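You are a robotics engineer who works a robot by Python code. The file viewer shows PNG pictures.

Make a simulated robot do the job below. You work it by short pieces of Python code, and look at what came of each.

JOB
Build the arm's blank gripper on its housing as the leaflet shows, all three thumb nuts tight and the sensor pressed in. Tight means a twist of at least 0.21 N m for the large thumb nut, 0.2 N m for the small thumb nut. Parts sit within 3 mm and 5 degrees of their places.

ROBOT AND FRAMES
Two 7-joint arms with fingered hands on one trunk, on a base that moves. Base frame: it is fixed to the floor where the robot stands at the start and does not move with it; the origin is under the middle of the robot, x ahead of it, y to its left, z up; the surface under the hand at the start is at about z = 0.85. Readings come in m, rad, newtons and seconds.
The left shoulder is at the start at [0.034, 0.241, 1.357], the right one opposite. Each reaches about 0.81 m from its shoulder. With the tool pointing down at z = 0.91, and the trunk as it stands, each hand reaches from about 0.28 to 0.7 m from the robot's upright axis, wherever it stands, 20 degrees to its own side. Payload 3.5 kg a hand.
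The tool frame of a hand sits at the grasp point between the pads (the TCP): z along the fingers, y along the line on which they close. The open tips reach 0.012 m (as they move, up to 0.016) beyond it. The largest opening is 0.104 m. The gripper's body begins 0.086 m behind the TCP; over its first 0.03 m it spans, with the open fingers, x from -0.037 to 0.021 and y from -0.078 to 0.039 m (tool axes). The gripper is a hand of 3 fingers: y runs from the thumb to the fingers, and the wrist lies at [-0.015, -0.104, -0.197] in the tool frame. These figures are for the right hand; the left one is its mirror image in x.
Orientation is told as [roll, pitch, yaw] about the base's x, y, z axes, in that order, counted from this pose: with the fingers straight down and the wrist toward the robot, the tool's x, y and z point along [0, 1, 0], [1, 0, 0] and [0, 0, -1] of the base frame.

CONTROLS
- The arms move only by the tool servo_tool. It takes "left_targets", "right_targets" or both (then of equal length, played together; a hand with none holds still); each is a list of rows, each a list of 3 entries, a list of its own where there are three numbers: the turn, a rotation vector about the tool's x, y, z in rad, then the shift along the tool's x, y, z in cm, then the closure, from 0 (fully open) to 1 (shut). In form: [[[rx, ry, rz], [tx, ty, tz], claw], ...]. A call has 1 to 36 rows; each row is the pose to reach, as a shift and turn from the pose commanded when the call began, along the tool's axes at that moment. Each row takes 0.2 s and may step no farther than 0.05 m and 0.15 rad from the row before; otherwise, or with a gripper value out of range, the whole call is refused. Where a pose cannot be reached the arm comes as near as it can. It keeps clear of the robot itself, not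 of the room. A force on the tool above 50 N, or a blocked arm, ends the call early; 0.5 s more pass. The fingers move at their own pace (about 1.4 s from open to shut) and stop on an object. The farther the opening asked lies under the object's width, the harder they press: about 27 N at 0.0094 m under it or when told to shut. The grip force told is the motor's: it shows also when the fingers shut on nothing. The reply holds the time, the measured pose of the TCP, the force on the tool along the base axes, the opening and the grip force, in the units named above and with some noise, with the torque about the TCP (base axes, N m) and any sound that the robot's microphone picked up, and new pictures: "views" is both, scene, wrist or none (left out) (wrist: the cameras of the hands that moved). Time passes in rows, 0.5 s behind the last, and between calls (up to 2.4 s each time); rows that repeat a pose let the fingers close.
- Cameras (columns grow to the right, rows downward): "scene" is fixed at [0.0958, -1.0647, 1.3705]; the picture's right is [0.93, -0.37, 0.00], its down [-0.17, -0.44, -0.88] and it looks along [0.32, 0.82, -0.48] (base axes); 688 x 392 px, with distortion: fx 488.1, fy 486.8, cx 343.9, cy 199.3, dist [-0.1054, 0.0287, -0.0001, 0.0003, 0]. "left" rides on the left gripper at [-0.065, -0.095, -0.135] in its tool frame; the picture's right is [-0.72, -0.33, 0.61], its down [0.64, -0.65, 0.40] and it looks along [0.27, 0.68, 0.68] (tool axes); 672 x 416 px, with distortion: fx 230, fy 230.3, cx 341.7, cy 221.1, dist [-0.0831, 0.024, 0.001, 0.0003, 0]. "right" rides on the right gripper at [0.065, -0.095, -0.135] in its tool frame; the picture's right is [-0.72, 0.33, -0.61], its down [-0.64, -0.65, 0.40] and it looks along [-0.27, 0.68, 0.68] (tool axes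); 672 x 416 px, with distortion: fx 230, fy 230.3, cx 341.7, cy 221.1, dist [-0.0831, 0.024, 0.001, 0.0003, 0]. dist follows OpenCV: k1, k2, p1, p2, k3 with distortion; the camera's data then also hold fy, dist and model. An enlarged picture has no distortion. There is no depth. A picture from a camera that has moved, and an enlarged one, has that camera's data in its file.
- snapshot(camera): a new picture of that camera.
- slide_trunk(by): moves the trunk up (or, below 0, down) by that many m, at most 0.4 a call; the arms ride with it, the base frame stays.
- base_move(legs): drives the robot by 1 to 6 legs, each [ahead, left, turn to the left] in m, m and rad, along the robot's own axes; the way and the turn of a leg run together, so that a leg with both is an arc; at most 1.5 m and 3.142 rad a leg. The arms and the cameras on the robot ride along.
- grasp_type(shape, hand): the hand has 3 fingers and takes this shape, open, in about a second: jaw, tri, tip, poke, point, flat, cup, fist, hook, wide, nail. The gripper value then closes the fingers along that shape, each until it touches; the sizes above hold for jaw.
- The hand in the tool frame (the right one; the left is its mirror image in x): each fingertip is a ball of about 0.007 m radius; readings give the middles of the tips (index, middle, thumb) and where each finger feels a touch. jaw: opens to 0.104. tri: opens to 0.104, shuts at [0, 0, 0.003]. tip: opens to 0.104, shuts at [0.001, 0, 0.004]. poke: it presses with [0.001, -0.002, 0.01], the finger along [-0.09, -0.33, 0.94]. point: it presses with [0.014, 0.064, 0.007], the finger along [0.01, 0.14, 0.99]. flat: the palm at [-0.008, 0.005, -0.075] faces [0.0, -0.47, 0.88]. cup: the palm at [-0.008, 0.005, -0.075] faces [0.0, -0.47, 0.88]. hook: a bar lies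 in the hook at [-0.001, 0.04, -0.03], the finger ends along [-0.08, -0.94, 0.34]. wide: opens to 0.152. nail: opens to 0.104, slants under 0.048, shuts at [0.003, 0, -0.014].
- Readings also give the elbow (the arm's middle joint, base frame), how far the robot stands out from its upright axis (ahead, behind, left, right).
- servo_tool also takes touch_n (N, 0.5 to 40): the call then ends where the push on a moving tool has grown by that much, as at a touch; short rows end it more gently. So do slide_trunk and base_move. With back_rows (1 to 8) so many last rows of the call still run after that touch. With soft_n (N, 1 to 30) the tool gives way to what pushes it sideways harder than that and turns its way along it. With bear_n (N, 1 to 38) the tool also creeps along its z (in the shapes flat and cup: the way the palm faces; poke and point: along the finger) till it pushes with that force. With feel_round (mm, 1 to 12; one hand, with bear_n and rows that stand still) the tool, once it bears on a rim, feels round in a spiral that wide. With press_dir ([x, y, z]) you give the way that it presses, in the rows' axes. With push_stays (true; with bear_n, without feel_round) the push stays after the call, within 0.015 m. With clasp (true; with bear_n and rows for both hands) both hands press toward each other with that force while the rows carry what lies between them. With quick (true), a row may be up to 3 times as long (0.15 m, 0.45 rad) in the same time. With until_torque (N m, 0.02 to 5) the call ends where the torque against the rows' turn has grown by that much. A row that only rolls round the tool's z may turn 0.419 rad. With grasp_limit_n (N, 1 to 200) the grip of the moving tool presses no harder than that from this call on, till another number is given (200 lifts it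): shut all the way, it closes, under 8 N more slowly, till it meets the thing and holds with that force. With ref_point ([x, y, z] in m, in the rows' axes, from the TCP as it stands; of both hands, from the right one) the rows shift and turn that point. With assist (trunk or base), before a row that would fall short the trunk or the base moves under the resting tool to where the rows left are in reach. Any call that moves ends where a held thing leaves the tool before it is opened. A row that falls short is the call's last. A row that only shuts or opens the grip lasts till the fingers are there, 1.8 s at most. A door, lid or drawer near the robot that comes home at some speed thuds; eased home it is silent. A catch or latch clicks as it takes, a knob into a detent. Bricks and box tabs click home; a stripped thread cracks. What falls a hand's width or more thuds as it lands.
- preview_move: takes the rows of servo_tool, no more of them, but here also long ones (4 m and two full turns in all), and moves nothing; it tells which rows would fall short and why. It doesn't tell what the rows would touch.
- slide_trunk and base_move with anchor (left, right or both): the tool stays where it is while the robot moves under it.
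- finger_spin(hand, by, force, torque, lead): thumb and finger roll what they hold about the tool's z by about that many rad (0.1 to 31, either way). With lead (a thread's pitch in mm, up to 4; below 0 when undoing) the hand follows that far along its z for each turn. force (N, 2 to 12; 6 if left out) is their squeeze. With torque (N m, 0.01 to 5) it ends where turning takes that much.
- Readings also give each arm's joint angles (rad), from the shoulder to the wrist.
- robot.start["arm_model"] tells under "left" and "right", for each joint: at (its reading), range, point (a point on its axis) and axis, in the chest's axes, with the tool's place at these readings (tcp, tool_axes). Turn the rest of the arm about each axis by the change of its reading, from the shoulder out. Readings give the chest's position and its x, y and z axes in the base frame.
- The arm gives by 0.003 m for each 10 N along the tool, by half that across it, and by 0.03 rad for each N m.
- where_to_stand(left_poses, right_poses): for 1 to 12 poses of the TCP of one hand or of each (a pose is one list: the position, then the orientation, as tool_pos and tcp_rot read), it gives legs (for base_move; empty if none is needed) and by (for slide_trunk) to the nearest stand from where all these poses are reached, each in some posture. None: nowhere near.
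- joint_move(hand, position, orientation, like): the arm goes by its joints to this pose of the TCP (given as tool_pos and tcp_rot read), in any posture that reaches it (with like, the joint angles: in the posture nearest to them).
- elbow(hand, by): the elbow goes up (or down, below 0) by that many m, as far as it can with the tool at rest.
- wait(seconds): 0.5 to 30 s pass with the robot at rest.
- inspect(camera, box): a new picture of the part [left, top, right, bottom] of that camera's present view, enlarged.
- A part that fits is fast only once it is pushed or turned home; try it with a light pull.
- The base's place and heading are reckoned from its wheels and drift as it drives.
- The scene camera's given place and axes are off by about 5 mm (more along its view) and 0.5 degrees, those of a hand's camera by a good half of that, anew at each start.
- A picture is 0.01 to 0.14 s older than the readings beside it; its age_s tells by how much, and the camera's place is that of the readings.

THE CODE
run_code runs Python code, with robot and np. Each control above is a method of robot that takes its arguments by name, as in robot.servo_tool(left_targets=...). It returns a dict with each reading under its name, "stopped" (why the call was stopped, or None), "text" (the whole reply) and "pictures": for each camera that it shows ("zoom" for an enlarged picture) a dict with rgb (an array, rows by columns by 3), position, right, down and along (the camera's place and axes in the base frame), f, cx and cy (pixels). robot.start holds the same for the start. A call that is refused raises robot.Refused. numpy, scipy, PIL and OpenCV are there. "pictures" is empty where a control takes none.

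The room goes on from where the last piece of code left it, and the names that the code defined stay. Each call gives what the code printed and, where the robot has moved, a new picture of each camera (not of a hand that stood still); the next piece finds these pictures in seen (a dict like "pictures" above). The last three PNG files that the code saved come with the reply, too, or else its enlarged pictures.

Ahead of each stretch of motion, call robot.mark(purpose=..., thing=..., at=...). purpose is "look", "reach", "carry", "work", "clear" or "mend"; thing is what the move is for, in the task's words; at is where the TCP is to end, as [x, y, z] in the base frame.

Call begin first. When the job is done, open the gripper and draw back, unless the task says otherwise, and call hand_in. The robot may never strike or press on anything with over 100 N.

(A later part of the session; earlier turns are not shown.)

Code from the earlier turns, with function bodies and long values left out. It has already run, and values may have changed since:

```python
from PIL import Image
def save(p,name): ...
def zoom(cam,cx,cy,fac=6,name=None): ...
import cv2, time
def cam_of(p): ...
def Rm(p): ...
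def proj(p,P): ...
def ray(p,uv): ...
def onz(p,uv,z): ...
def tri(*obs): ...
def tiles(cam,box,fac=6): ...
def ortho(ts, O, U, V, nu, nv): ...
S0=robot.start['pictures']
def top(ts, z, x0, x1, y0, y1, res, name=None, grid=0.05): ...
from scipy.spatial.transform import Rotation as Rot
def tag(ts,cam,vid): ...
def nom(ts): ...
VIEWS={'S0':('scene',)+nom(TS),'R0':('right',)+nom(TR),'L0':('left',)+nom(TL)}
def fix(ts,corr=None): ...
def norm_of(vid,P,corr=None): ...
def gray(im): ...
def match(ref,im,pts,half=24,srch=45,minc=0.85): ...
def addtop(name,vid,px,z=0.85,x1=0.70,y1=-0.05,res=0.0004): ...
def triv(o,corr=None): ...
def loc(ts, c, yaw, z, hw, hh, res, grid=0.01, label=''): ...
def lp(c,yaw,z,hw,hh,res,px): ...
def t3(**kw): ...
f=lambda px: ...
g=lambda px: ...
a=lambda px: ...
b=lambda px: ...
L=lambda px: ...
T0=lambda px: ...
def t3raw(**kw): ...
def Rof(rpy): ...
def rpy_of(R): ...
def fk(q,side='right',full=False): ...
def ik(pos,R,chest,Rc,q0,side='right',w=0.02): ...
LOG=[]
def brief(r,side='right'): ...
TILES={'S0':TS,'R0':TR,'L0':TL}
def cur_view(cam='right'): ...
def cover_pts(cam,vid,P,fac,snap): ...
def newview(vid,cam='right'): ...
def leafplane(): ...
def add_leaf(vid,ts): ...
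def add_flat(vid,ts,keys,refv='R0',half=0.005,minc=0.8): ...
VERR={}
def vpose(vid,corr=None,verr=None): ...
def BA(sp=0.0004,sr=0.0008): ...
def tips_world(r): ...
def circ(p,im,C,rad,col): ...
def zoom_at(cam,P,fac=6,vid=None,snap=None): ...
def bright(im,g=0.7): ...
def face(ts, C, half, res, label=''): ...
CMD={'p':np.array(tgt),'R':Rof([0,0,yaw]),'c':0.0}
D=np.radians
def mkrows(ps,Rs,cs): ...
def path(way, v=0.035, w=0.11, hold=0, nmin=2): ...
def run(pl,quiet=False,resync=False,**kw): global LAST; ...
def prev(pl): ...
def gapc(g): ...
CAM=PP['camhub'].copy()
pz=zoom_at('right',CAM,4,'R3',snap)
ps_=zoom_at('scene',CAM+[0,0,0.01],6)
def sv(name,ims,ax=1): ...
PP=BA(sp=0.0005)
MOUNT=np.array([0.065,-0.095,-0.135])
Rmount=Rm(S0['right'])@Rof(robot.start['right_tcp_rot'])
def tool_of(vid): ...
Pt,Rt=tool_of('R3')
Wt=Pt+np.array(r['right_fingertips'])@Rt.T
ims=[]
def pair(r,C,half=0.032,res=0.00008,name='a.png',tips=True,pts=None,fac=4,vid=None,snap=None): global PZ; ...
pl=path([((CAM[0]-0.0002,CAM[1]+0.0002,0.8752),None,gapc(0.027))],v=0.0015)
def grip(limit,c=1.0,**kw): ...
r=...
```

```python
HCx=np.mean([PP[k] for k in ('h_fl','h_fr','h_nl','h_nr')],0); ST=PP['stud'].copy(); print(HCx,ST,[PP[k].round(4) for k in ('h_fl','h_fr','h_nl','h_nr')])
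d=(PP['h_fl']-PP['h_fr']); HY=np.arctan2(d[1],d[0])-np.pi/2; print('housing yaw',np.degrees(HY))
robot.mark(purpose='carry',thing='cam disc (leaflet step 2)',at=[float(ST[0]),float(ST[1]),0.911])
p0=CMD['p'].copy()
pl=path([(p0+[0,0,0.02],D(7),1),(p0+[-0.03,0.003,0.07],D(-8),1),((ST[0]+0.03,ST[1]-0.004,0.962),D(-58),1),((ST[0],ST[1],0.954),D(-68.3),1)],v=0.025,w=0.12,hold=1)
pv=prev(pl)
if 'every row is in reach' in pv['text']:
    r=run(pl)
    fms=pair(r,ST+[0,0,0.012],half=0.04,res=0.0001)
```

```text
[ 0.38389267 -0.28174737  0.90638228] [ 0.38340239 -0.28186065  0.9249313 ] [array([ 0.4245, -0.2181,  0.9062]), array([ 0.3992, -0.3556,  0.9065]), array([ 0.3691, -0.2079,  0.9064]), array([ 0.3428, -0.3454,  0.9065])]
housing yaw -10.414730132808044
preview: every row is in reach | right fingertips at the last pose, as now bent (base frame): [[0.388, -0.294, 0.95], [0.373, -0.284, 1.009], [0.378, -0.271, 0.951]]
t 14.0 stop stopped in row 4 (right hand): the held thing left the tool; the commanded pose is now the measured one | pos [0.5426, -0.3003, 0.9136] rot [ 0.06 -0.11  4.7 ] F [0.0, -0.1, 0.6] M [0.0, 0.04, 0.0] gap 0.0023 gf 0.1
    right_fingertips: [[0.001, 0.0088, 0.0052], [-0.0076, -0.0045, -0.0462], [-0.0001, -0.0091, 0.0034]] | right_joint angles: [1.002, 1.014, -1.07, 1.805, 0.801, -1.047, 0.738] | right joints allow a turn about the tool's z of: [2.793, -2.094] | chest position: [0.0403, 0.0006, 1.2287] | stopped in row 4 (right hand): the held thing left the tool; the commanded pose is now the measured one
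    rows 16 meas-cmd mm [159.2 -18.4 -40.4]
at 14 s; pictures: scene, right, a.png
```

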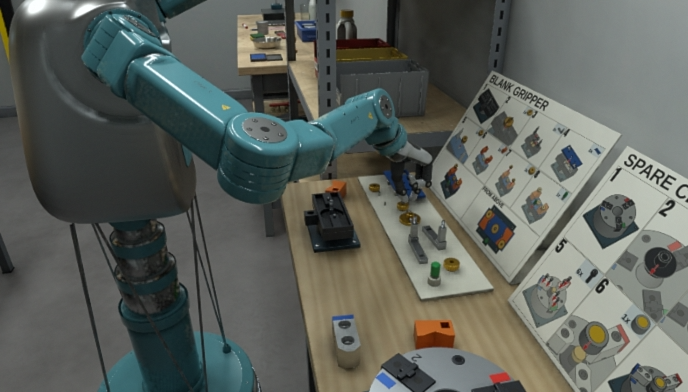

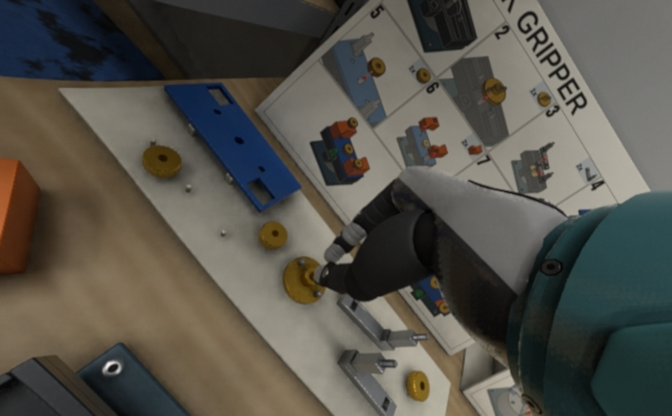

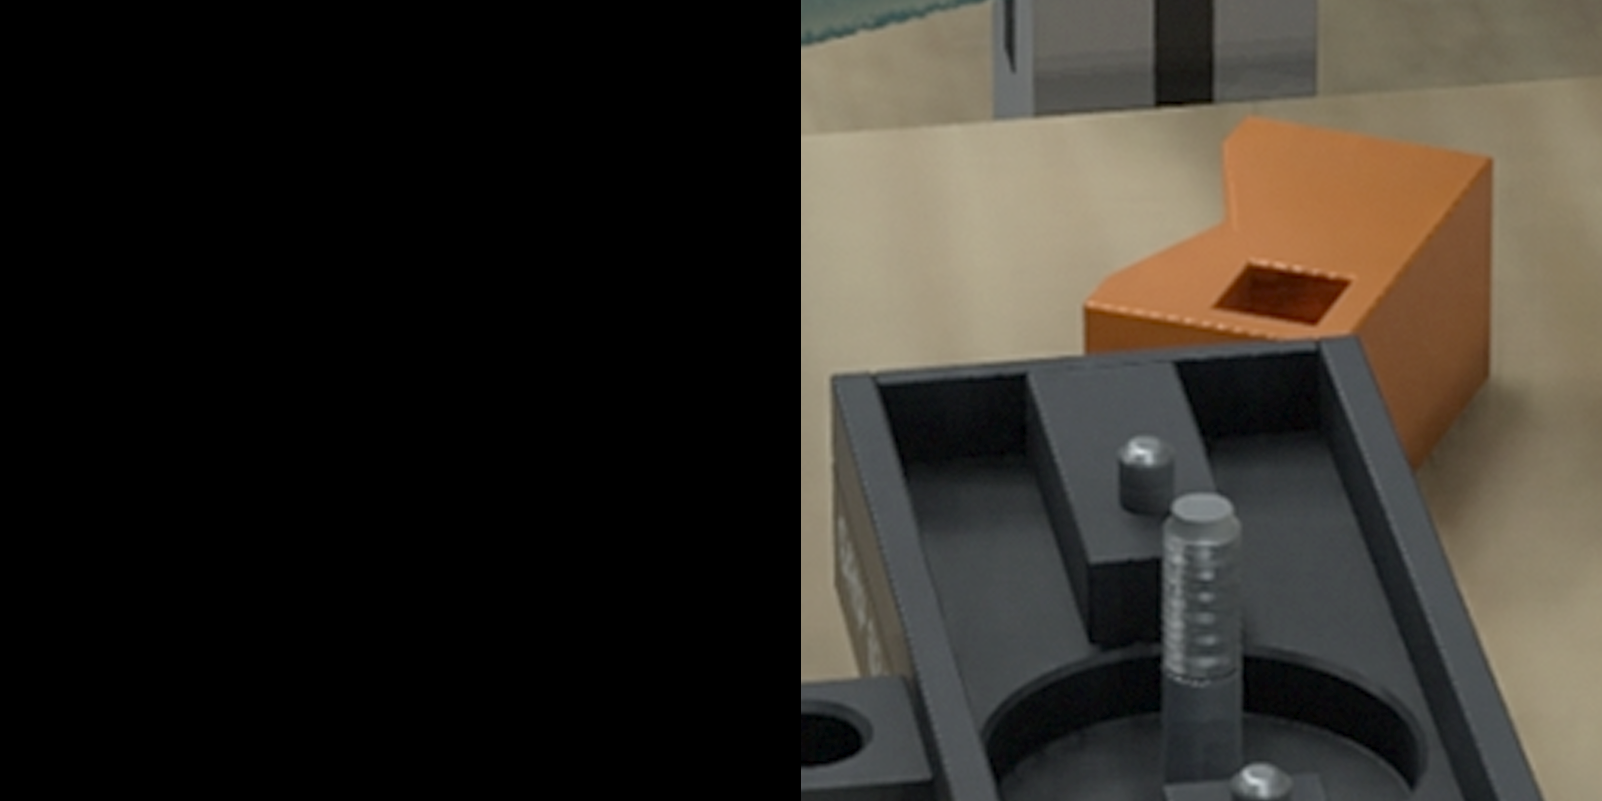

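```python
print(LOG[-2]['text']); print(LOG[-1]['text'])
snap=newview('R4'); T4=cover_pts('right','R4',np.array([PP[k] for k in PP if k[:3]!='tip']),2.5,snap); TILES['R4']=T4
add_leaf('R4',T4); add_flat('R4',T4,['cov_c','cov_l','cov_r','nutA','nutB','nutL'],half=0.006,refv='R2')
PP=BA(sp=0.0005)
fms=pair(r,PP['camhub']+[0,0,0.012],half=0.04,res=0.0001,vid='R4',snap=snap,pts=[PP['camhub']])
```

```text
t: 12.7
left_tool_pos: [0.4534, -0.0552, 1.2886]
left_tcp_rot: [0.0, 0.002, 0.001]
left_force: [0.1, -0.1, 0.5]
left_mean force: [-0.41, -0.07, -0.59]
left_moment: [0.01, 0.01, -0.01]
left_finger_gap: 0.1035
left_gripper_force: 0.2
left_shape: jaw
left_fingertips: [[-0.0061, 0.0581, 0.0025], [0.0106, 0.0587, 0.0041], [0.0001, -0.0588, 0.0024]]
left_joint angles: [2.028, -0.054, -1.059, 1.407, 1.15, -2.012, 1.288]
left_elbow: [0.3363, 0.201, 1.344]
right_tool_pos: [0.5466, -0.2999, 0.8781]
right_tcp_rot: [0.004, -0.002, 0.12]
right_force: [0.5, 0.2, 0.1]
right_mean force: [-1.01, -0.2, 3.41]
right_moment: [0.01, -0.03, -0.01]
right_finger_gap: 0.0182
right_gripper_force: 15.1
right_shape: tip
right_fingertips: [[0.001, 0.0113, 0.003], [-0.0091, -0.0023, -0.0563], [0.0007, -0.013, 0.0016]]
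right_touch: [[0.0002, 0.0068, 0.0032], -, [0.0, -0.0075, 0.0012]]
right_joint angles: [0.965, 0.986, -1.11, 1.717, 0.785, -0.934, 0.691]
right_elbow: [0.2087, -0.4788, 1.1156]
right joints allow a turn about the tool's z of: [2.618, -1.745]
trunk travel left (down, up): [-0.323, 0.431]
robot x, y, heading: [0.001, -0.0011, 0.004]
stands out: [0.59, 0.24, 0.301, 0.551]
chest position: [0.0398, 0.0008, 1.2287]
chest axes: [[0.9939, 0.0, -0.1099], [0.0, 1.0, 0.0], [0.1099, 0.0, 0.9939]]
stopped in row 1 (right hand): the held thing left the tool; the commanded pose is now the measured one
t: 14.0
left_tool_pos: [0.4536, -0.0555, 1.2884]
left_tcp_rot: [0.0, 0.002, 0.001]
left_force: [-0.5, -0.5, -0.4]
left_moment: [-0.02, 0.03, -0.03]
left_finger_gap: 0.1035
left_gripper_force: 0.1
left_shape: jaw
left_fingertips: [[-0.0061, 0.0581, 0.0025], [0.0106, 0.0587, 0.0041], [0.0001, -0.0588, 0.0024]]
left_joint angles: [2.028, -0.054, -1.059, 1.407, 1.15, -2.012, 1.288]
left_elbow: [0.338, 0.1987, 1.3389]
right_tool_pos: [0.5426, -0.3003, 0.9136]
right_tcp_rot: [0.001, -0.002, 0.082]
right_force: [0.0, -0.1, 0.6]
right_moment: [0.0, 0.04, 0.0]
right_finger_gap: 0.0023
right_gripper_force: 0.1
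right_shape: tip
right_fingertips: [[0.001, 0.0088, 0.0052], [-0.0076, -0.0045, -0.0462], [-0.0001, -0.0091, 0.0034]]
right_joint angles: [1.002, 1.014, -1.07, 1.805, 0.801, -1.047, 0.738]
right_elbow: [0.2083, -0.4835, 1.1258]
right joints allow a turn about the tool's z of: [2.793, -2.094]
trunk travel left (down, up): [-0.323, 0.431]
robot x, y, heading: [0.0011, -0.0011, 0.004]
stands out: [0.585, 0.24, 0.301, 0.557]
chest position: [0.0403, 0.0006, 1.2287]
chest axes: [[0.9939, 0.0, -0.1103], [0.0, 1.0, 0.0001], [0.1103, -0.0001, 0.9939]]
stopped in row 4 (right hand): the held thing left the tool; the commanded pose is now the measured one
R4 leaf matches 99 offset mm [-1.55  0.89] [0.09 0.1 ]
cov_c [-1.2   0.92  0.99]; cov_l [-1.    0.96  0.97]; cov_r [-1.38  0.89  0.96]; nutA [-1.12  0.58  0.99]; nutB [-1.56  0.58  1.  ]; nutL [-2.53  0.44  1.  ]; 
rms 0.187
scene [-0.433 -0.112 -0.174] [ 3.59 -0.18  7.89] sd [1.42 1.11 1.32]
left [-0.103 -0.102  0.002] [-2.87  0.74 -3.39] sd [0.95 0.98 0.89]
right [ 0.212 -0.165  0.098] [ 1.85  0.53 -0.17] sd [0.48 0.5  0.61]
  R0 [ 1.02 -0.29 -0.53] [ 0.35 -0.07 -0.36]
  L0 [-0.09 -0.01 -0.09] [-0.12  0.1   0.24]
  R1 [-0.03  0.8  -0.99] [ 0.    0.02 -0.19]
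  R2 [-0.45 -0.02  1.35] [-0.24  0.6   0.55]
  R3 [-0.33 -0.15  0.49] [-0.32  0.49 -0.49]
  R4 [-0.3  -0.35 -0.41] [ 0.1  -0.96  0.43]
at 14 s; pictures: a.png
```

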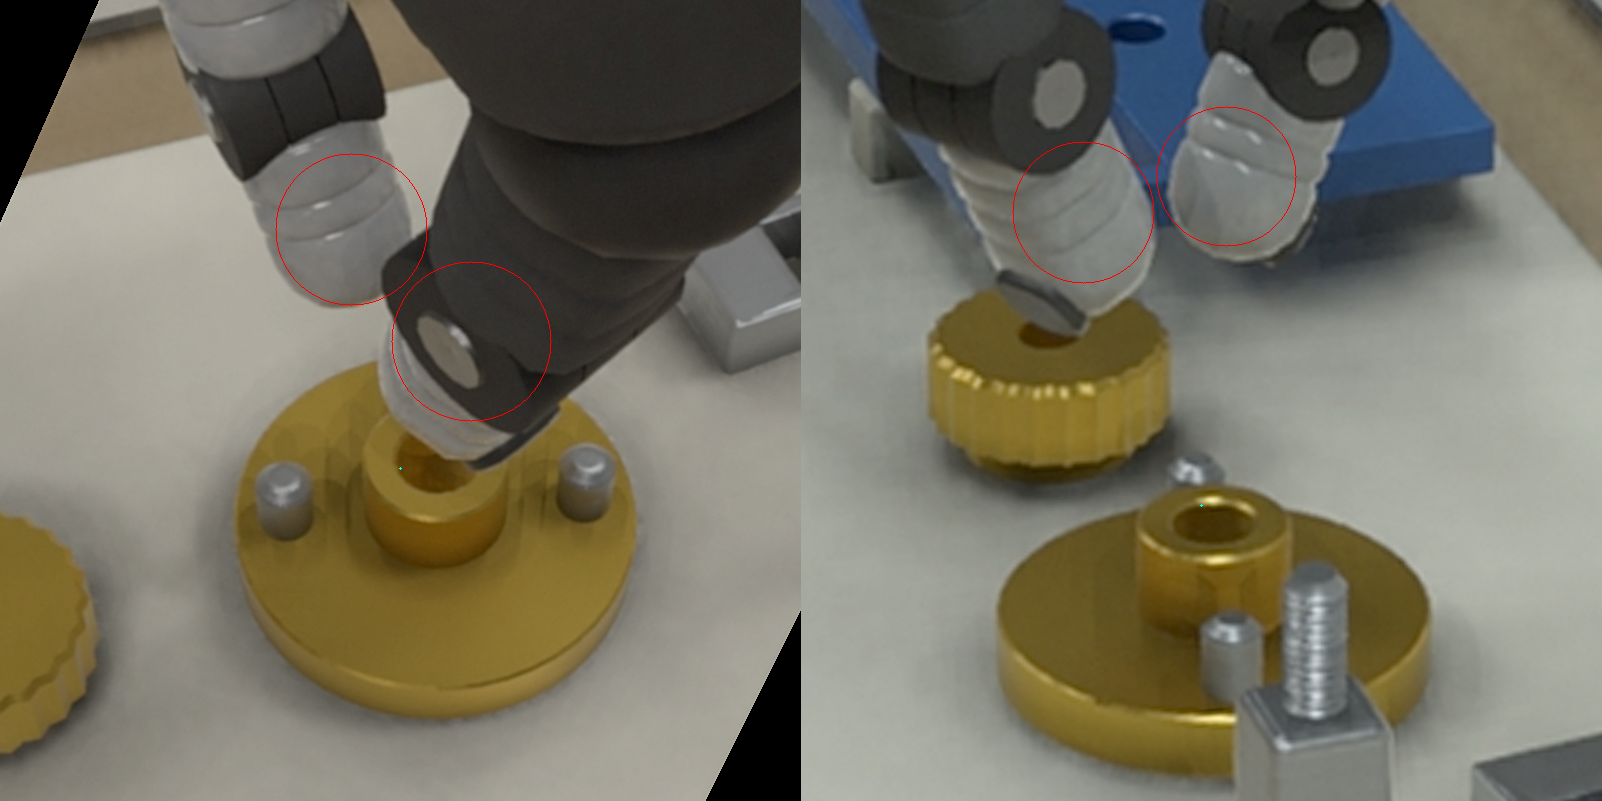

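```python
def t2(fms,pr,ps,vid):
    return t3(**{vid:fms[0](pr),'S0':fms[1]((ps[0]-801,ps[1]))})
CAM,e=t2(fms,(435,463),(1213,521),'R4'); pa,e2=t2(fms,(284,477),(1193,463),'R4'); pb,e3=t2(fms,(586,461),(1231,622),'R4')
print(CAM,e,pa,e2,pb,e3,np.degrees(np.arctan2(*(pa-pb)[1::-1])))
robot.mark(purpose='mend',thing='cam disc (leaflet step 2)',at=[float(CAM[0]),float(CAM[1]),0.865])
r=robot.grasp_type(shape='nail',hand='right'); brief(r); CMD['c']=0.0
pl=path([((CAM[0],CAM[1],0.905),D(6),gapc(0.04)),((CAM[0],CAM[1],0.888),D(6),gapc(0.028))],v=0.012,hold=2)
r=run(pl,touch_n=4,grasp_limit_n=6)
fms=pair(r,CAM+[0,0,0.012],half=0.04,res=0.0001,pts=[CAM])
```

```text
[ 0.5459 -0.3049  0.8735] [0.24 0.22] [ 0.5524 -0.2905  0.8717] [0.25 0.24] [ 0.5395 -0.3198  0.8713] [0.08 0.07] 66.23740034278876
t 14.9 stop None | pos [0.5406, -0.2998, 0.9139] rot [ 0.06 -0.11  4.81] F [-0.5, 0.3, 0.3] M [0.0, -0.04, 0.01] gap 0.0957 gf 0.1
t 17.6 stop None | pos [0.5441, -0.3048, 0.8871] rot [ 0.   -0.23  5.84] F [0.2, -0.6, 0.3] M [0.01, 0.02, 0.02] gap 0.0278 gf 0.0
    right_mean force: [0.06, -0.08, -0.13] | right_fingertips: [[0.0017, 0.0204, -0.0147], [-0.0078, -0.0045, -0.0483], [0.0014, -0.0218, -0.0151]] | right_joint angles: [0.962, 0.998, -1.082, 1.744, 0.784, -0.969, 0.7] | right joints allow a turn about the tool's z of: [2.618, -1.92] | chest position: [0.0398, 0.0008, 1.2288]
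    rows 9 meas-cmd mm [-1.8  0.1 -0.9]
at 18 s; pictures: scene, right, a.png
```

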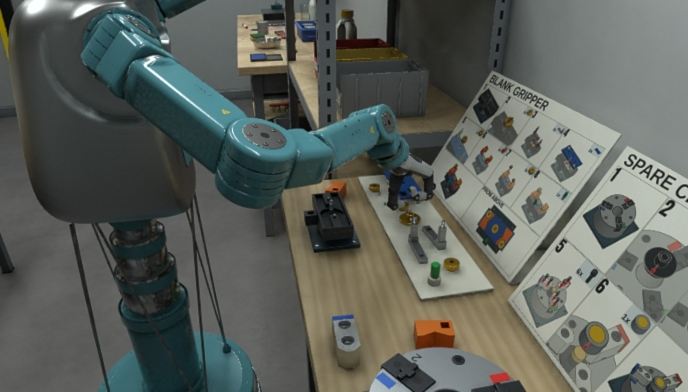

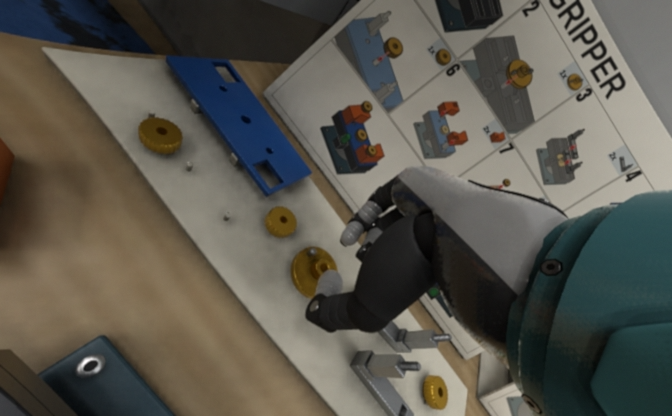

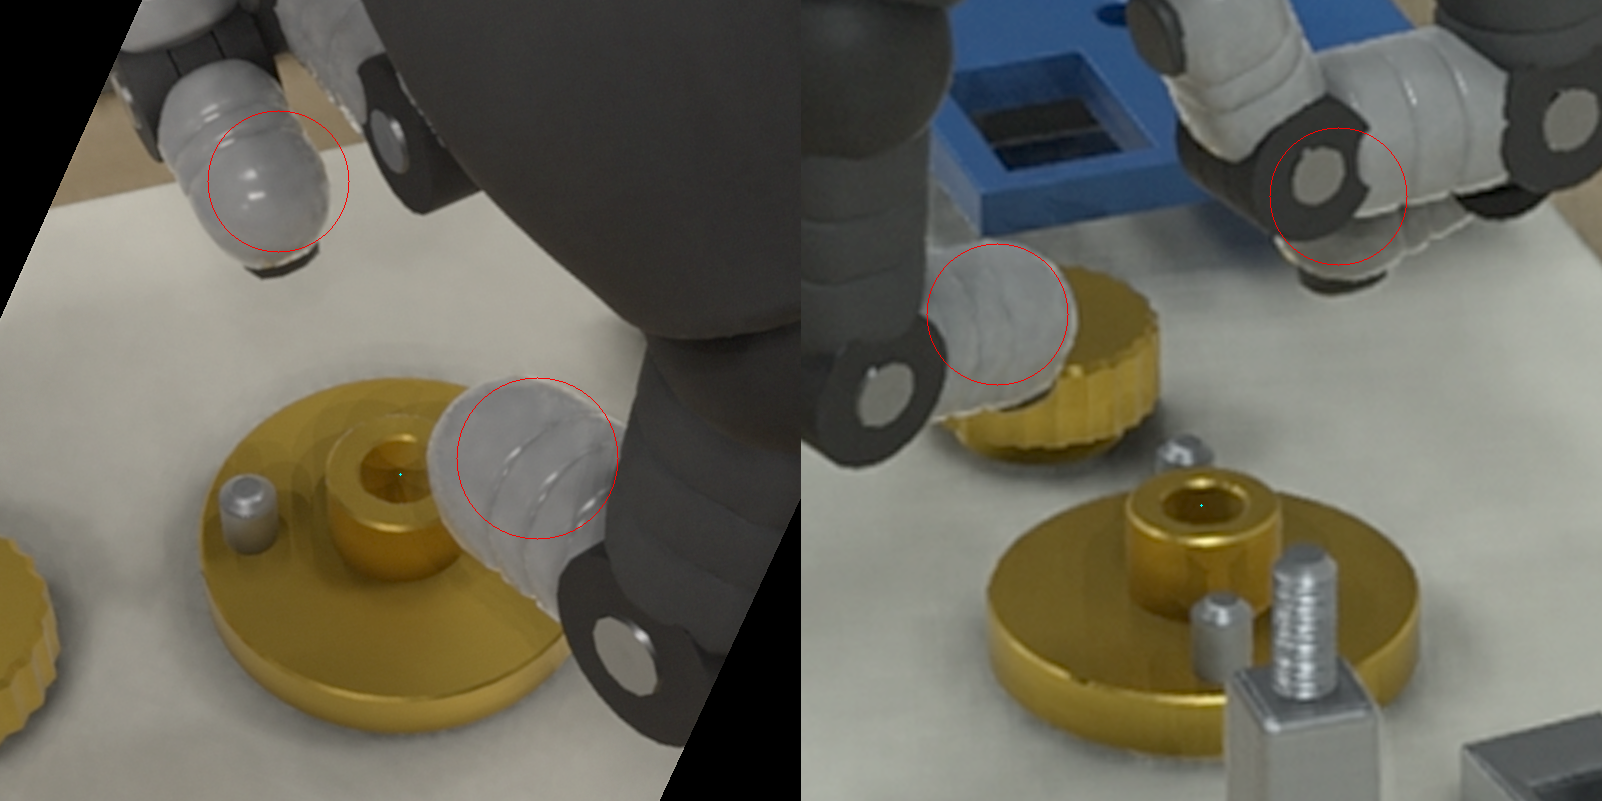

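```python
r=robot.grasp_type(shape='tip',hand='right'); brief(r); CMD['c']=0.0
pl=path([((CAM[0],CAM[1]-0.0006,0.886),D(7),gapc(0.05)),((CAM[0],CAM[1]-0.0008,0.8805),D(7),gapc(0.033))],v=0.004,hold=1)
r=run(pl,touch_n=4)
fms=pair(r,CAM,pts=[CAM])
def pinch_off(r,C):
    W=tips_world(r); m=(W[0]+W[2])/2; R=Rof(r['right_tcp_rot']); return (R.T@(m-C)*1000).round(2)
print('pinch middle minus hub, tool axes mm',pinch_off(r,CAM))
```

```text
t 18.5 stop None | pos [0.5441, -0.305, 0.8873] rot [ 0.   -0.23  5.84] F [0.0, -0.5, 0.5] M [-0.01, 0.0, -0.01] gap 0.0998 gf 0.0
t 20.6 stop None | pos [0.544, -0.3053, 0.8803] rot [ 0.   -0.11  7.1 ] F [-0.5, 0.5, 0.0] M [0.04, -0.01, 0.02] gap 0.0336 gf 0.1
    right_fingertips: [[-0.0008, 0.0219, 0.004], [-0.0081, -0.0044, -0.0473], [-0.0005, -0.0238, 0.0027]] | right_joint angles: [0.953, 0.997, -1.086, 1.726, 0.792, -0.942, 0.674] | right joints allow a turn about the tool's z of: [2.618, -1.745] | chest position: [0.0398, 0.0008, 1.2288]
    rows 8 meas-cmd mm [-1.9  0.4 -0.2]
pinch middle minus hub, tool axes mm [-0.81 -2.87 -3.45]
at 21 s; pictures: scene, right, a.png
```

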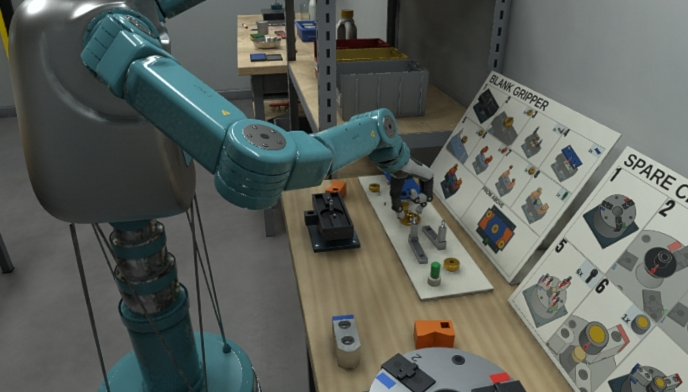

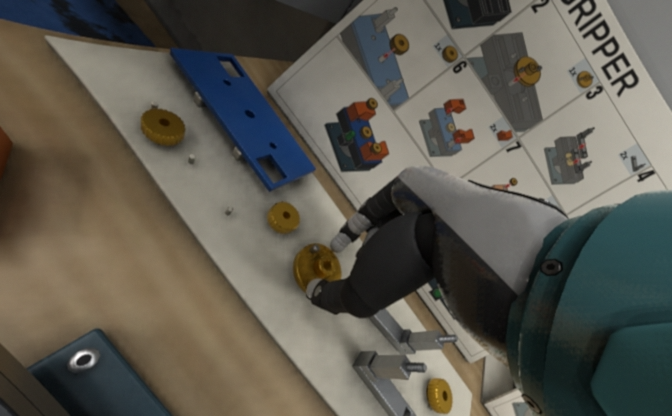

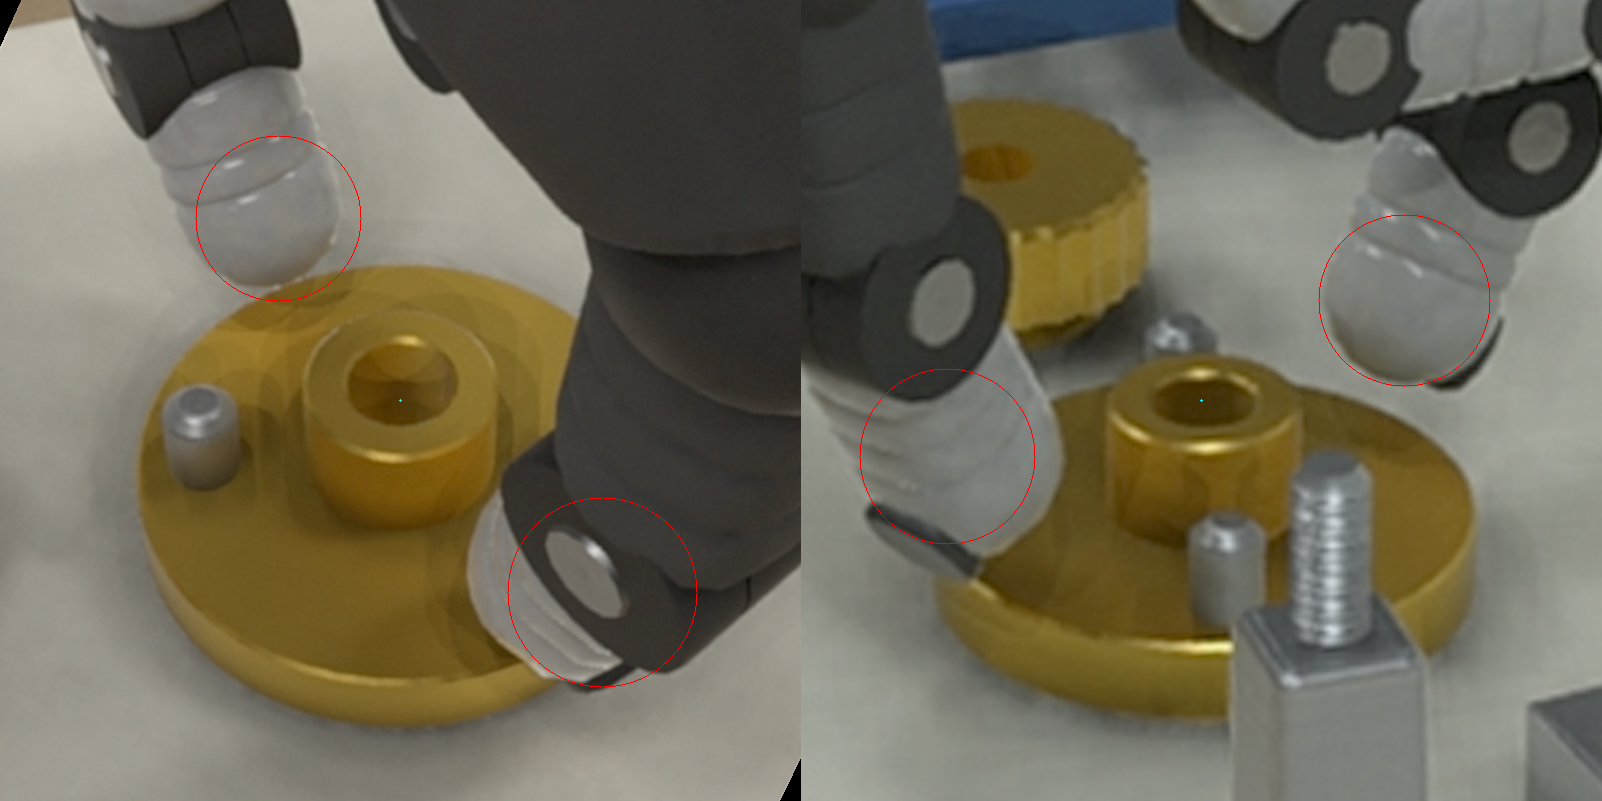

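```python
def tips_cam(r,p):
    # fingertips placed by the hand camera's own pose (they are rigid to it)
    Rt=Rm(p).T@Rmount; return np.array(p['position'])-Rt@MOUNT+np.array(r['right_fingertips'])@Rt.T
p1=CMD['p']+np.array([0.0008,-0.0017,0])
pl=path([(p1+[0,0,-0.0025],None,gapc(0.031))],v=0.0012,hold=1)
r=run(pl,touch_n=3)
fms=pair(r,CAM,pts=[CAM],tips=False)
```

```text
t 21.7 stop None | pos [0.5454, -0.3063, 0.8772] rot [ 0.   -0.11  7.1 ] F [0.4, 0.3, 0.4] M [-0.02, 0.0, 0.01] gap 0.0318 gf 0.0
    right_fingertips: [[0.0, 0.0236, 0.0044], [-0.0081, -0.0044, -0.0473], [0.0005, -0.0242, 0.0033]] | right_joint angles: [0.949, 0.993, -1.087, 1.712, 0.792, -0.93, 0.667] | right joints allow a turn about the tool's z of: [2.618, -1.745] | chest position: [0.0398, 0.0008, 1.2288]
    rows 5 meas-cmd mm [-1.3  1.1 -0.8]
at 22 s; pictures: scene, right, a.png
```

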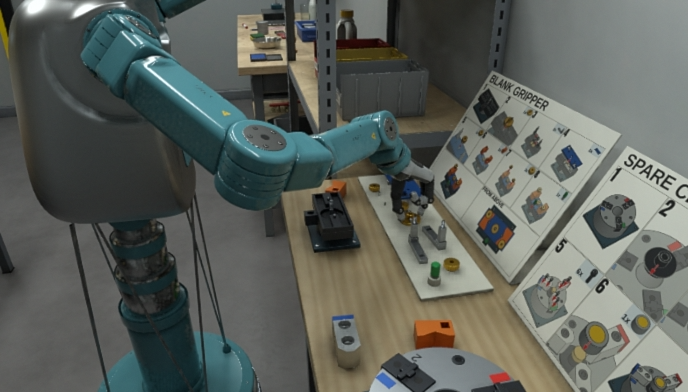

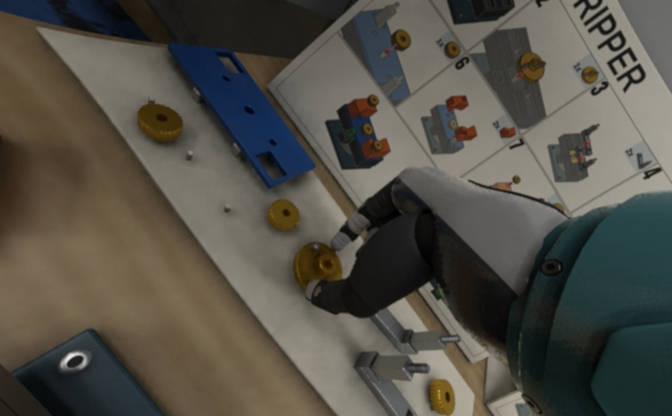

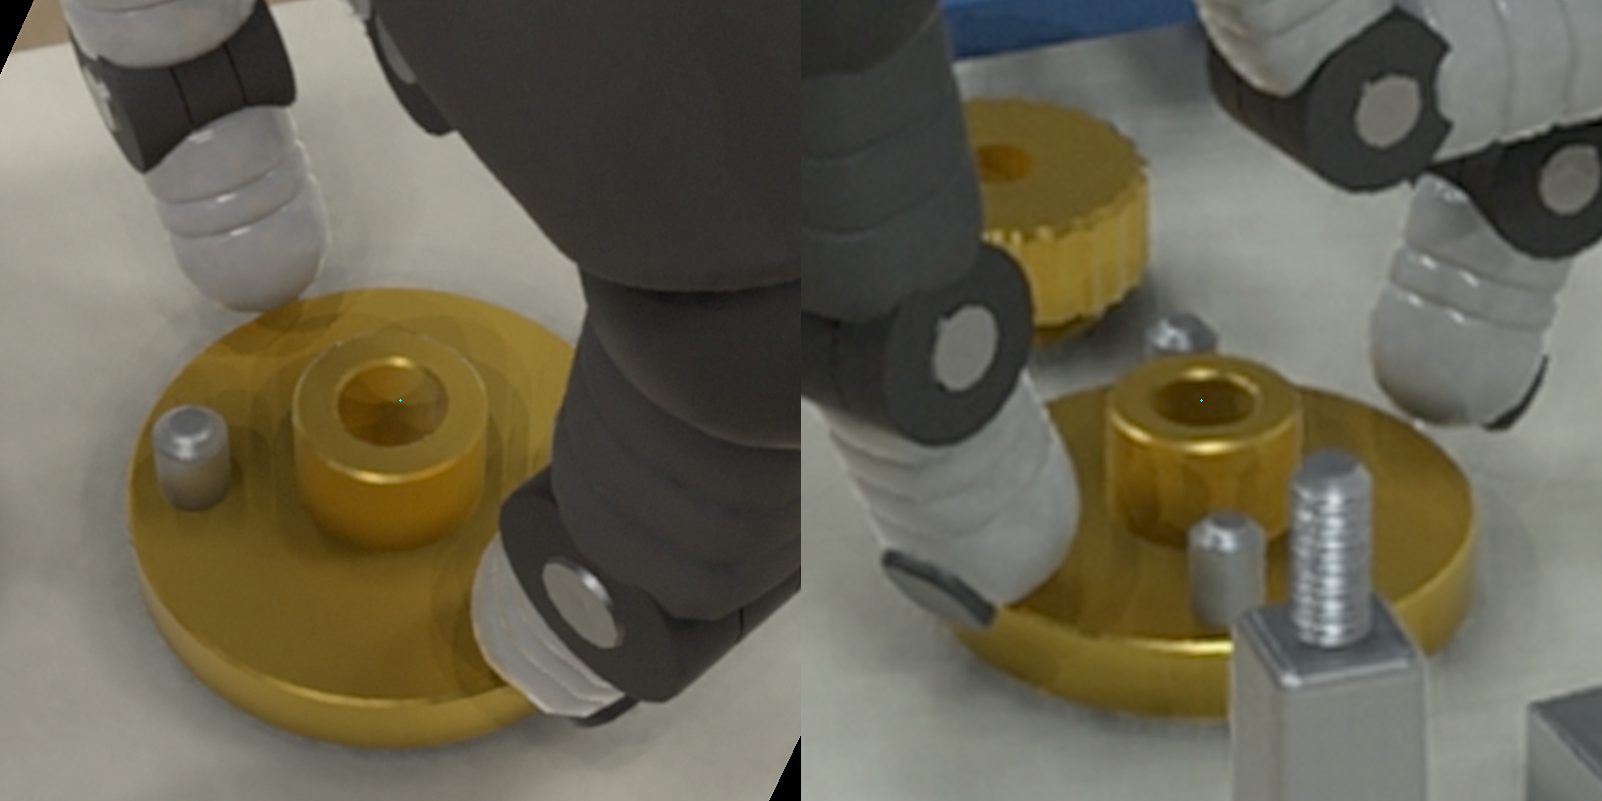

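```python
p1=CMD['p']+np.array([-0.0005,0,0])
r=run(([p1,p1],[CMD['R']]*2,[gapc(0.0275)]*2),grasp_limit_n=5)
fms=pair(r,CAM,pts=[CAM],tips=False)
```

```text
t 22.6 stop None | pos [0.5458, -0.3076, 0.8773] rot [-0.11 -0.11  6.99] F [0.0, -0.6, 0.6] M [0.0, -0.03, -0.02] gap 0.0285 gf 0.0
    right_fingertips: [[0.0009, 0.0203, 0.0039], [-0.0093, -0.0038, -0.0471], [0.0006, -0.0224, 0.0029]] | right_joint angles: [0.948, 0.995, -1.087, 1.717, 0.789, -0.932, 0.67] | right joints allow a turn about the tool's z of: [2.618, -1.745] | chest position: [0.0398, 0.0008, 1.2288]
    rows 2 meas-cmd mm [-0.4 -0.2 -0.7]
at 23 s; pictures: scene, right, a.png
```

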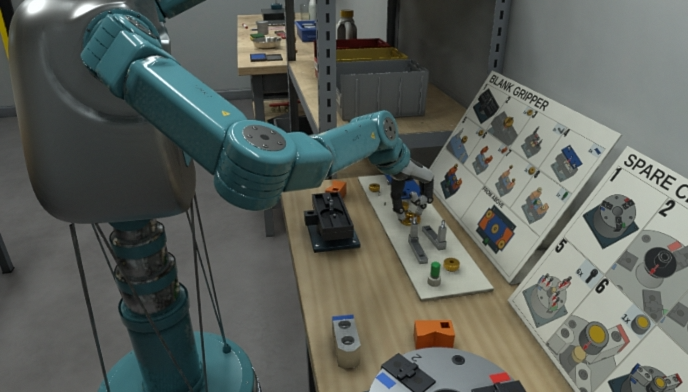

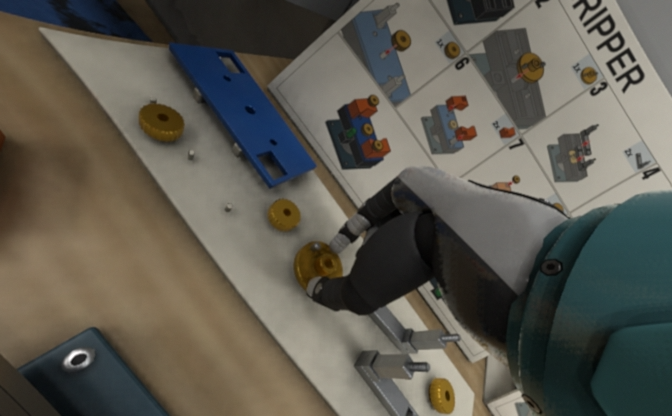

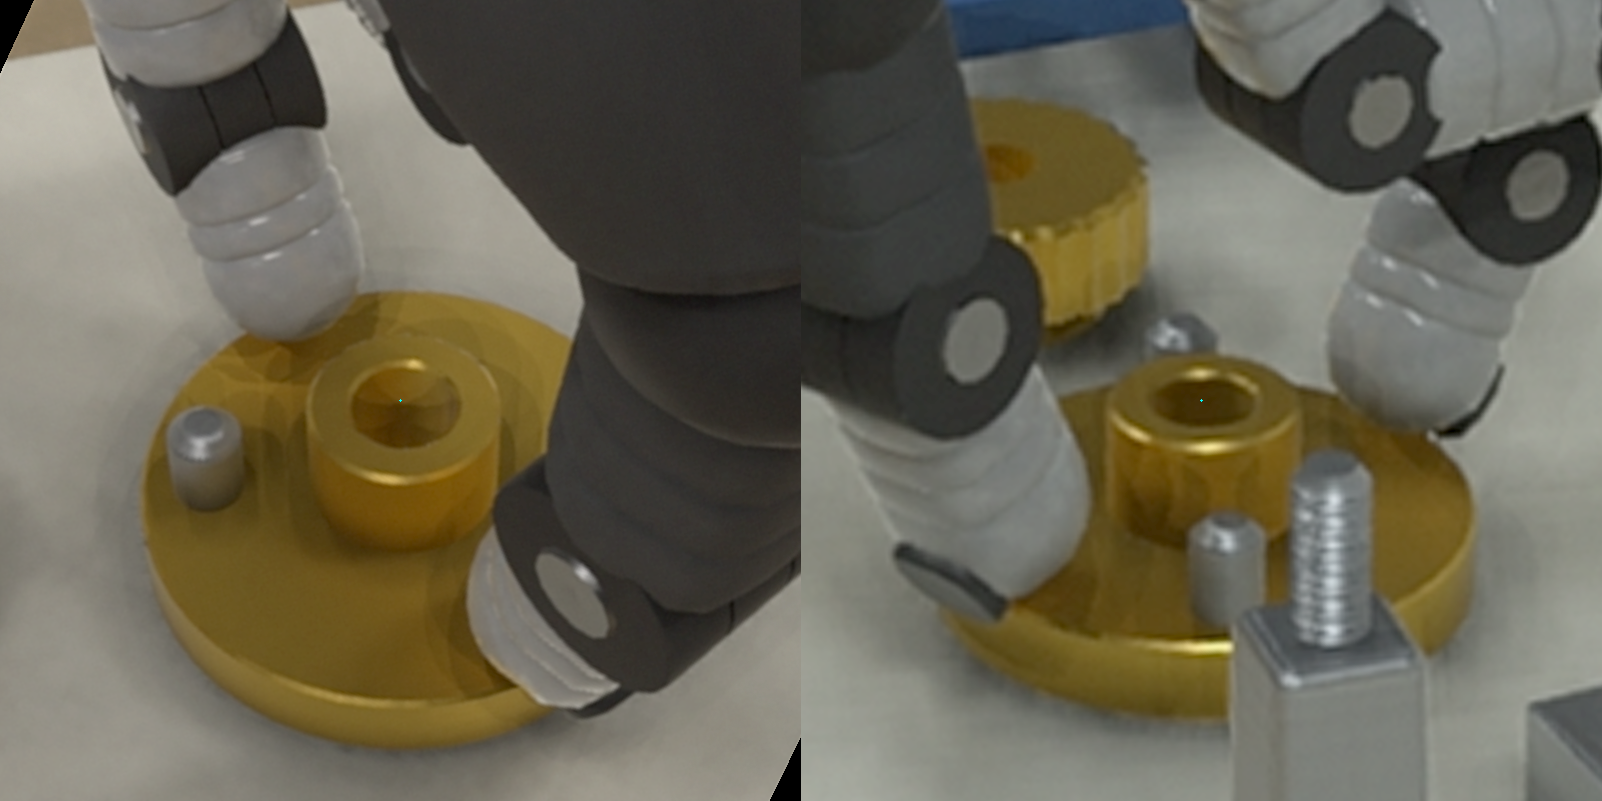

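```python
p1=CMD['p'].copy()
r=run(([p1]*4,[CMD['R']]*4,[gapc(0.0275)]*3+[1.0]),grasp_limit_n=5,bear_n=3,resync=True)
fms=pair(r,CAM,pts=[CAM],tips=False)
```

```text
t 23.9 stop None | pos [0.5452, -0.3066, 0.8774] rot [ 0.   -0.17  7.1 ] F [-0.5, -0.2, 3.7] M [-0.02, 0.05, -0.03] gap 0.0231 gf 5.0
    right_mean force: [-0.01, 0.1, 2.47] | right_fingertips: [[-0.0002, 0.0194, 0.0037], [-0.0086, -0.0042, -0.0472], [0.0003, -0.0193, 0.0031]] | right_touch: [[0.0002, 0.0212, 0.0116], -, [-0.0018, -0.0205, 0.0113]] | right_joint angles: [0.946, 0.993, -1.087, 1.714, 0.787, -0.929, 0.67] | right joints allow a turn about the tool's z of: [2.618, -1.745] | chest position: [0.0394, 0.001, 1.2288]
    rows 4 meas-cmd mm [-1.   0.8 -0.6]
at 24 s; pictures: scene, right, a.png
```

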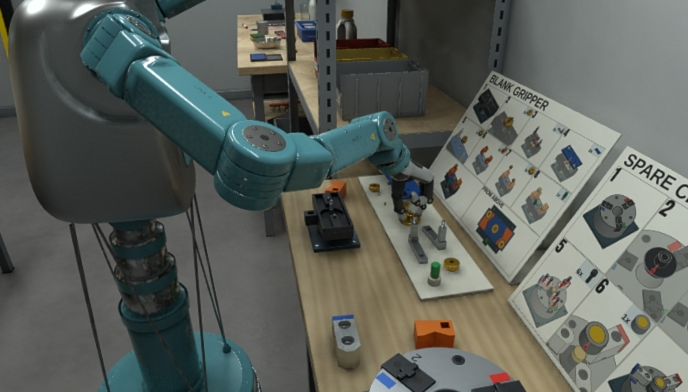

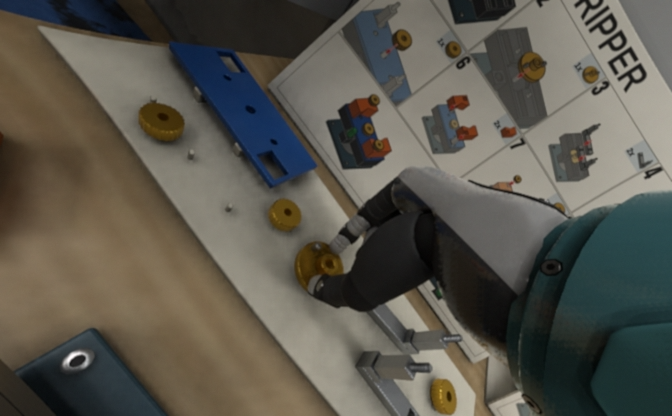

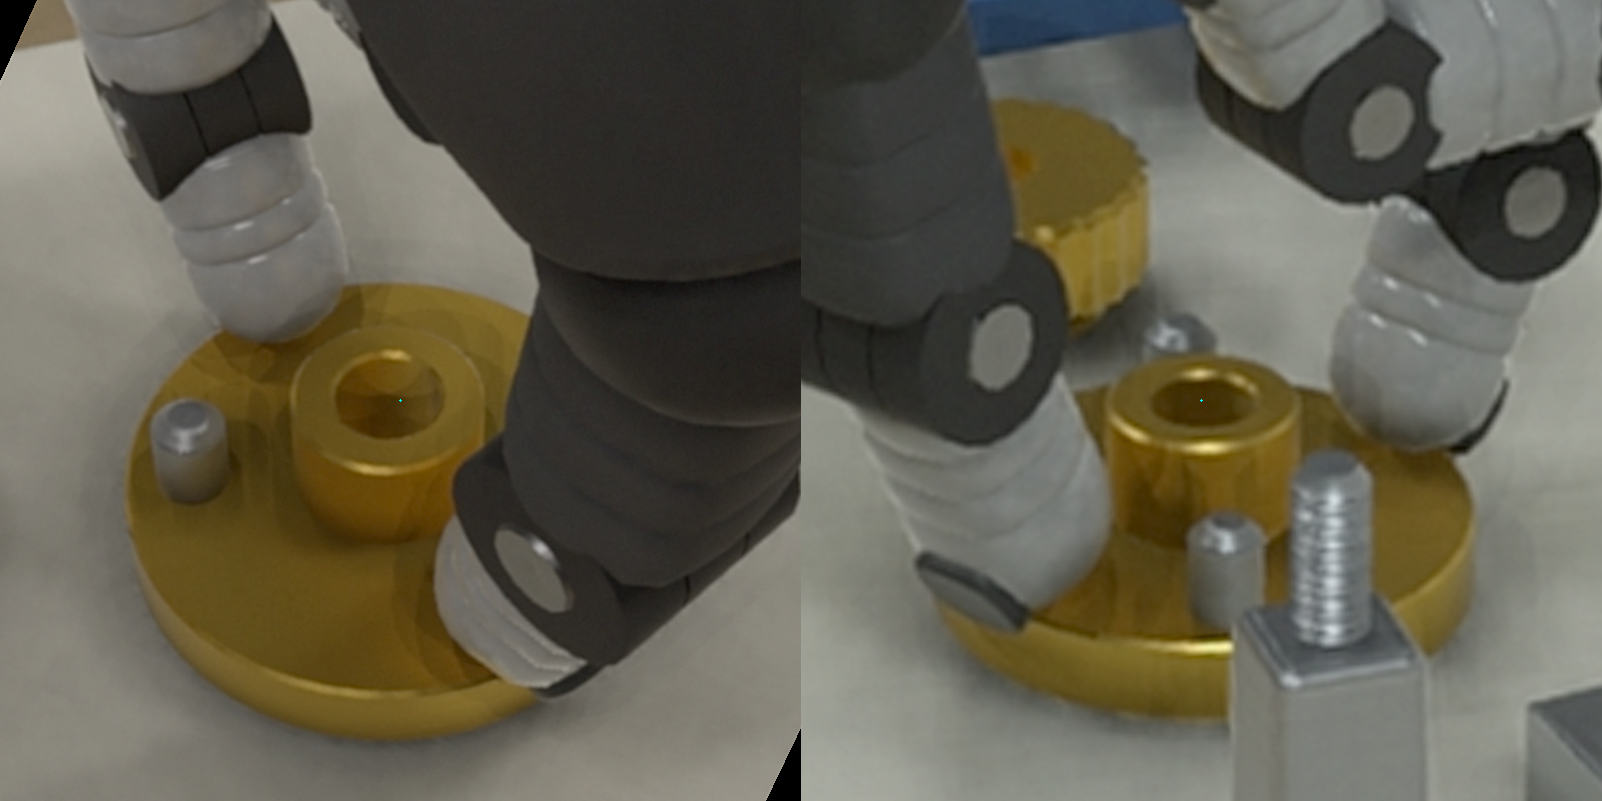

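```python
p1=CMD['p']+np.array([0,0,0.0005])
r=run(([p1]*3,[CMD['R']]*3,[1.0]*3),grasp_limit_n=6)
fms=pair(r,CAM,pts=[CAM],tips=False)
```

```text
t 25.0 stop None | pos [0.5453, -0.3065, 0.8772] rot [ 0.   -0.17  7.1 ] F [-0.1, 0.3, 2.3] M [0.01, -0.01, 0.05] gap 0.0247 gf 6.0
    right_mean force: [-0.02, -0.02, 2.36] | right_fingertips: [[-0.0002, 0.0194, 0.0037], [-0.0094, -0.0037, -0.0567], [0.0003, -0.0193, 0.0031]] | right_touch: [[-0.0002, 0.0206, 0.0112], -, [-0.0027, -0.0209, 0.0107]] | right_joint angles: [0.946, 0.991, -1.087, 1.714, 0.785, -0.929, 0.67] | right joints allow a turn about the tool's z of: [2.618, -1.745] | chest position: [0.0396, 0.0009, 1.2288]
    rows 3 meas-cmd mm [ 0.1  0.1 -0.7]
at 25 s; pictures: scene, a.png
```

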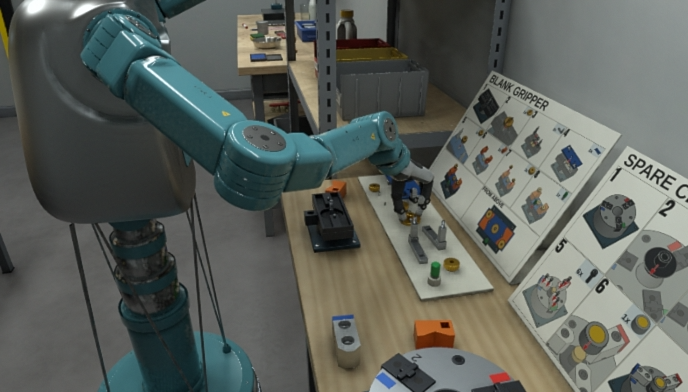

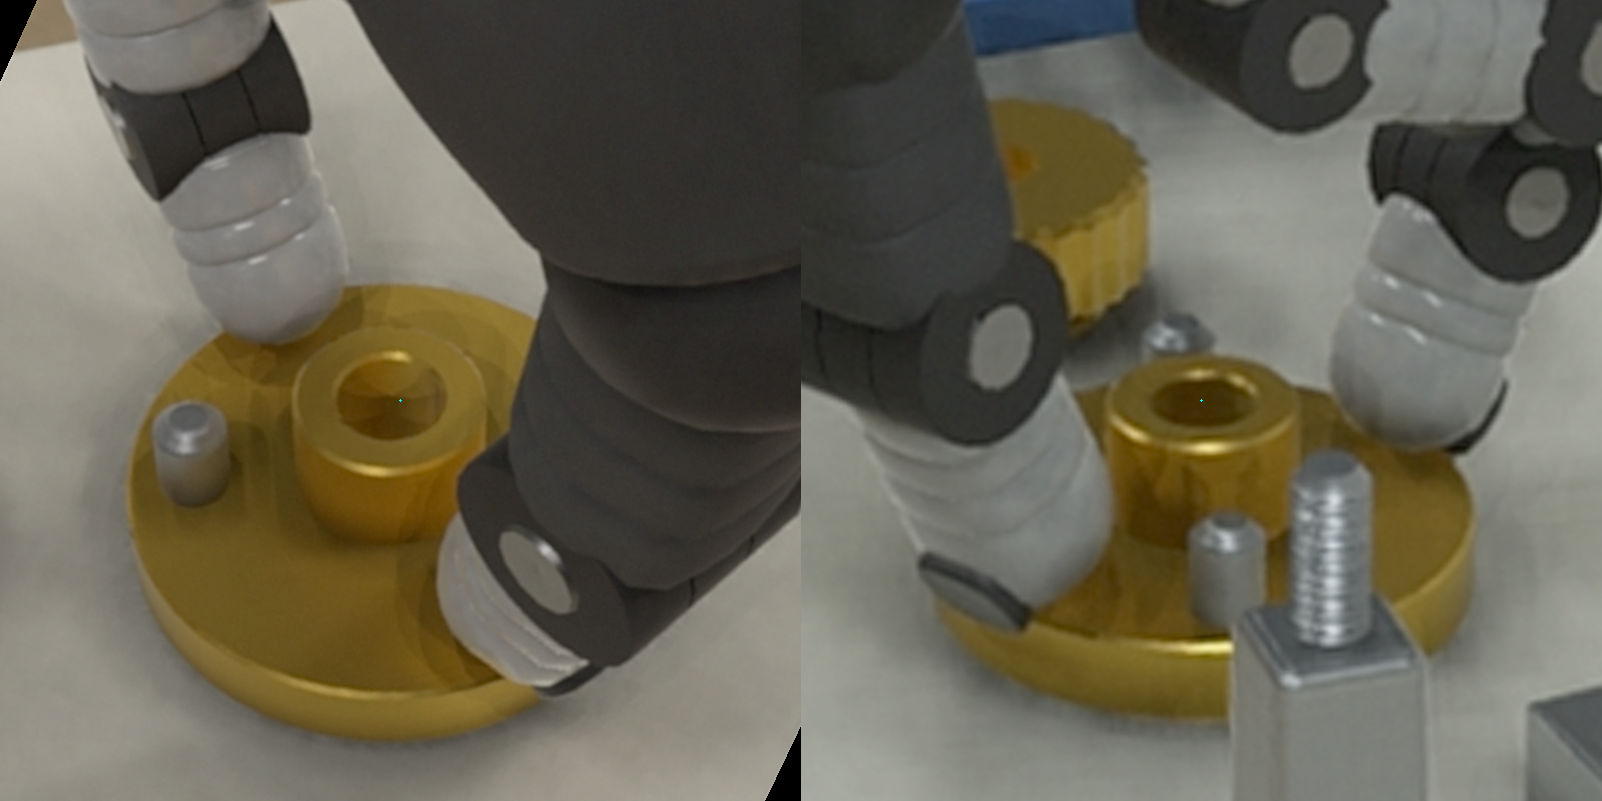

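```python
p1=CMD['p'].copy()
r=run(([p1+[0,0,0.001],p1+[0,0,0.0018],p1+[0,0,0.0018],p1+[0,0,0.0018],p1+[0,0,0.0018],p1+[0,0,0.0018]],[CMD['R']]*6,[gapc(0.028),gapc(0.028),gapc(0.025),gapc(0.022),gapc(0.019),gapc(0.019)]),grasp_limit_n=6)
fms=pair(r,CAM,pts=[CAM],tips=False)
```

```text
t 26.8 stop None | pos [0.5452, -0.3066, 0.8772] rot [ 0.   -0.11  6.99] F [-0.3, 0.2, -0.6] M [0.01, -0.01, -0.03] gap 0.0264 gf 6.2
    right_mean force: [0.1, -0.33, 0.16] | right_fingertips: [[-0.0002, 0.0194, 0.0037], [-0.0092, -0.0044, -0.0546], [-0.0001, -0.021, 0.0033]] | right_touch: [[0.0021, 0.0208, 0.0119], -, [-0.0011, -0.0222, 0.0105]] | right_joint angles: [0.946, 0.993, -1.086, 1.716, 0.787, -0.932, 0.67] | right joints allow a turn about the tool's z of: [2.618, -1.745] | chest position: [0.0398, 0.0008, 1.2288]
    rows 6 meas-cmd mm [ 0.   0.  -2.5]
at 27 s; pictures: scene, a.png
```

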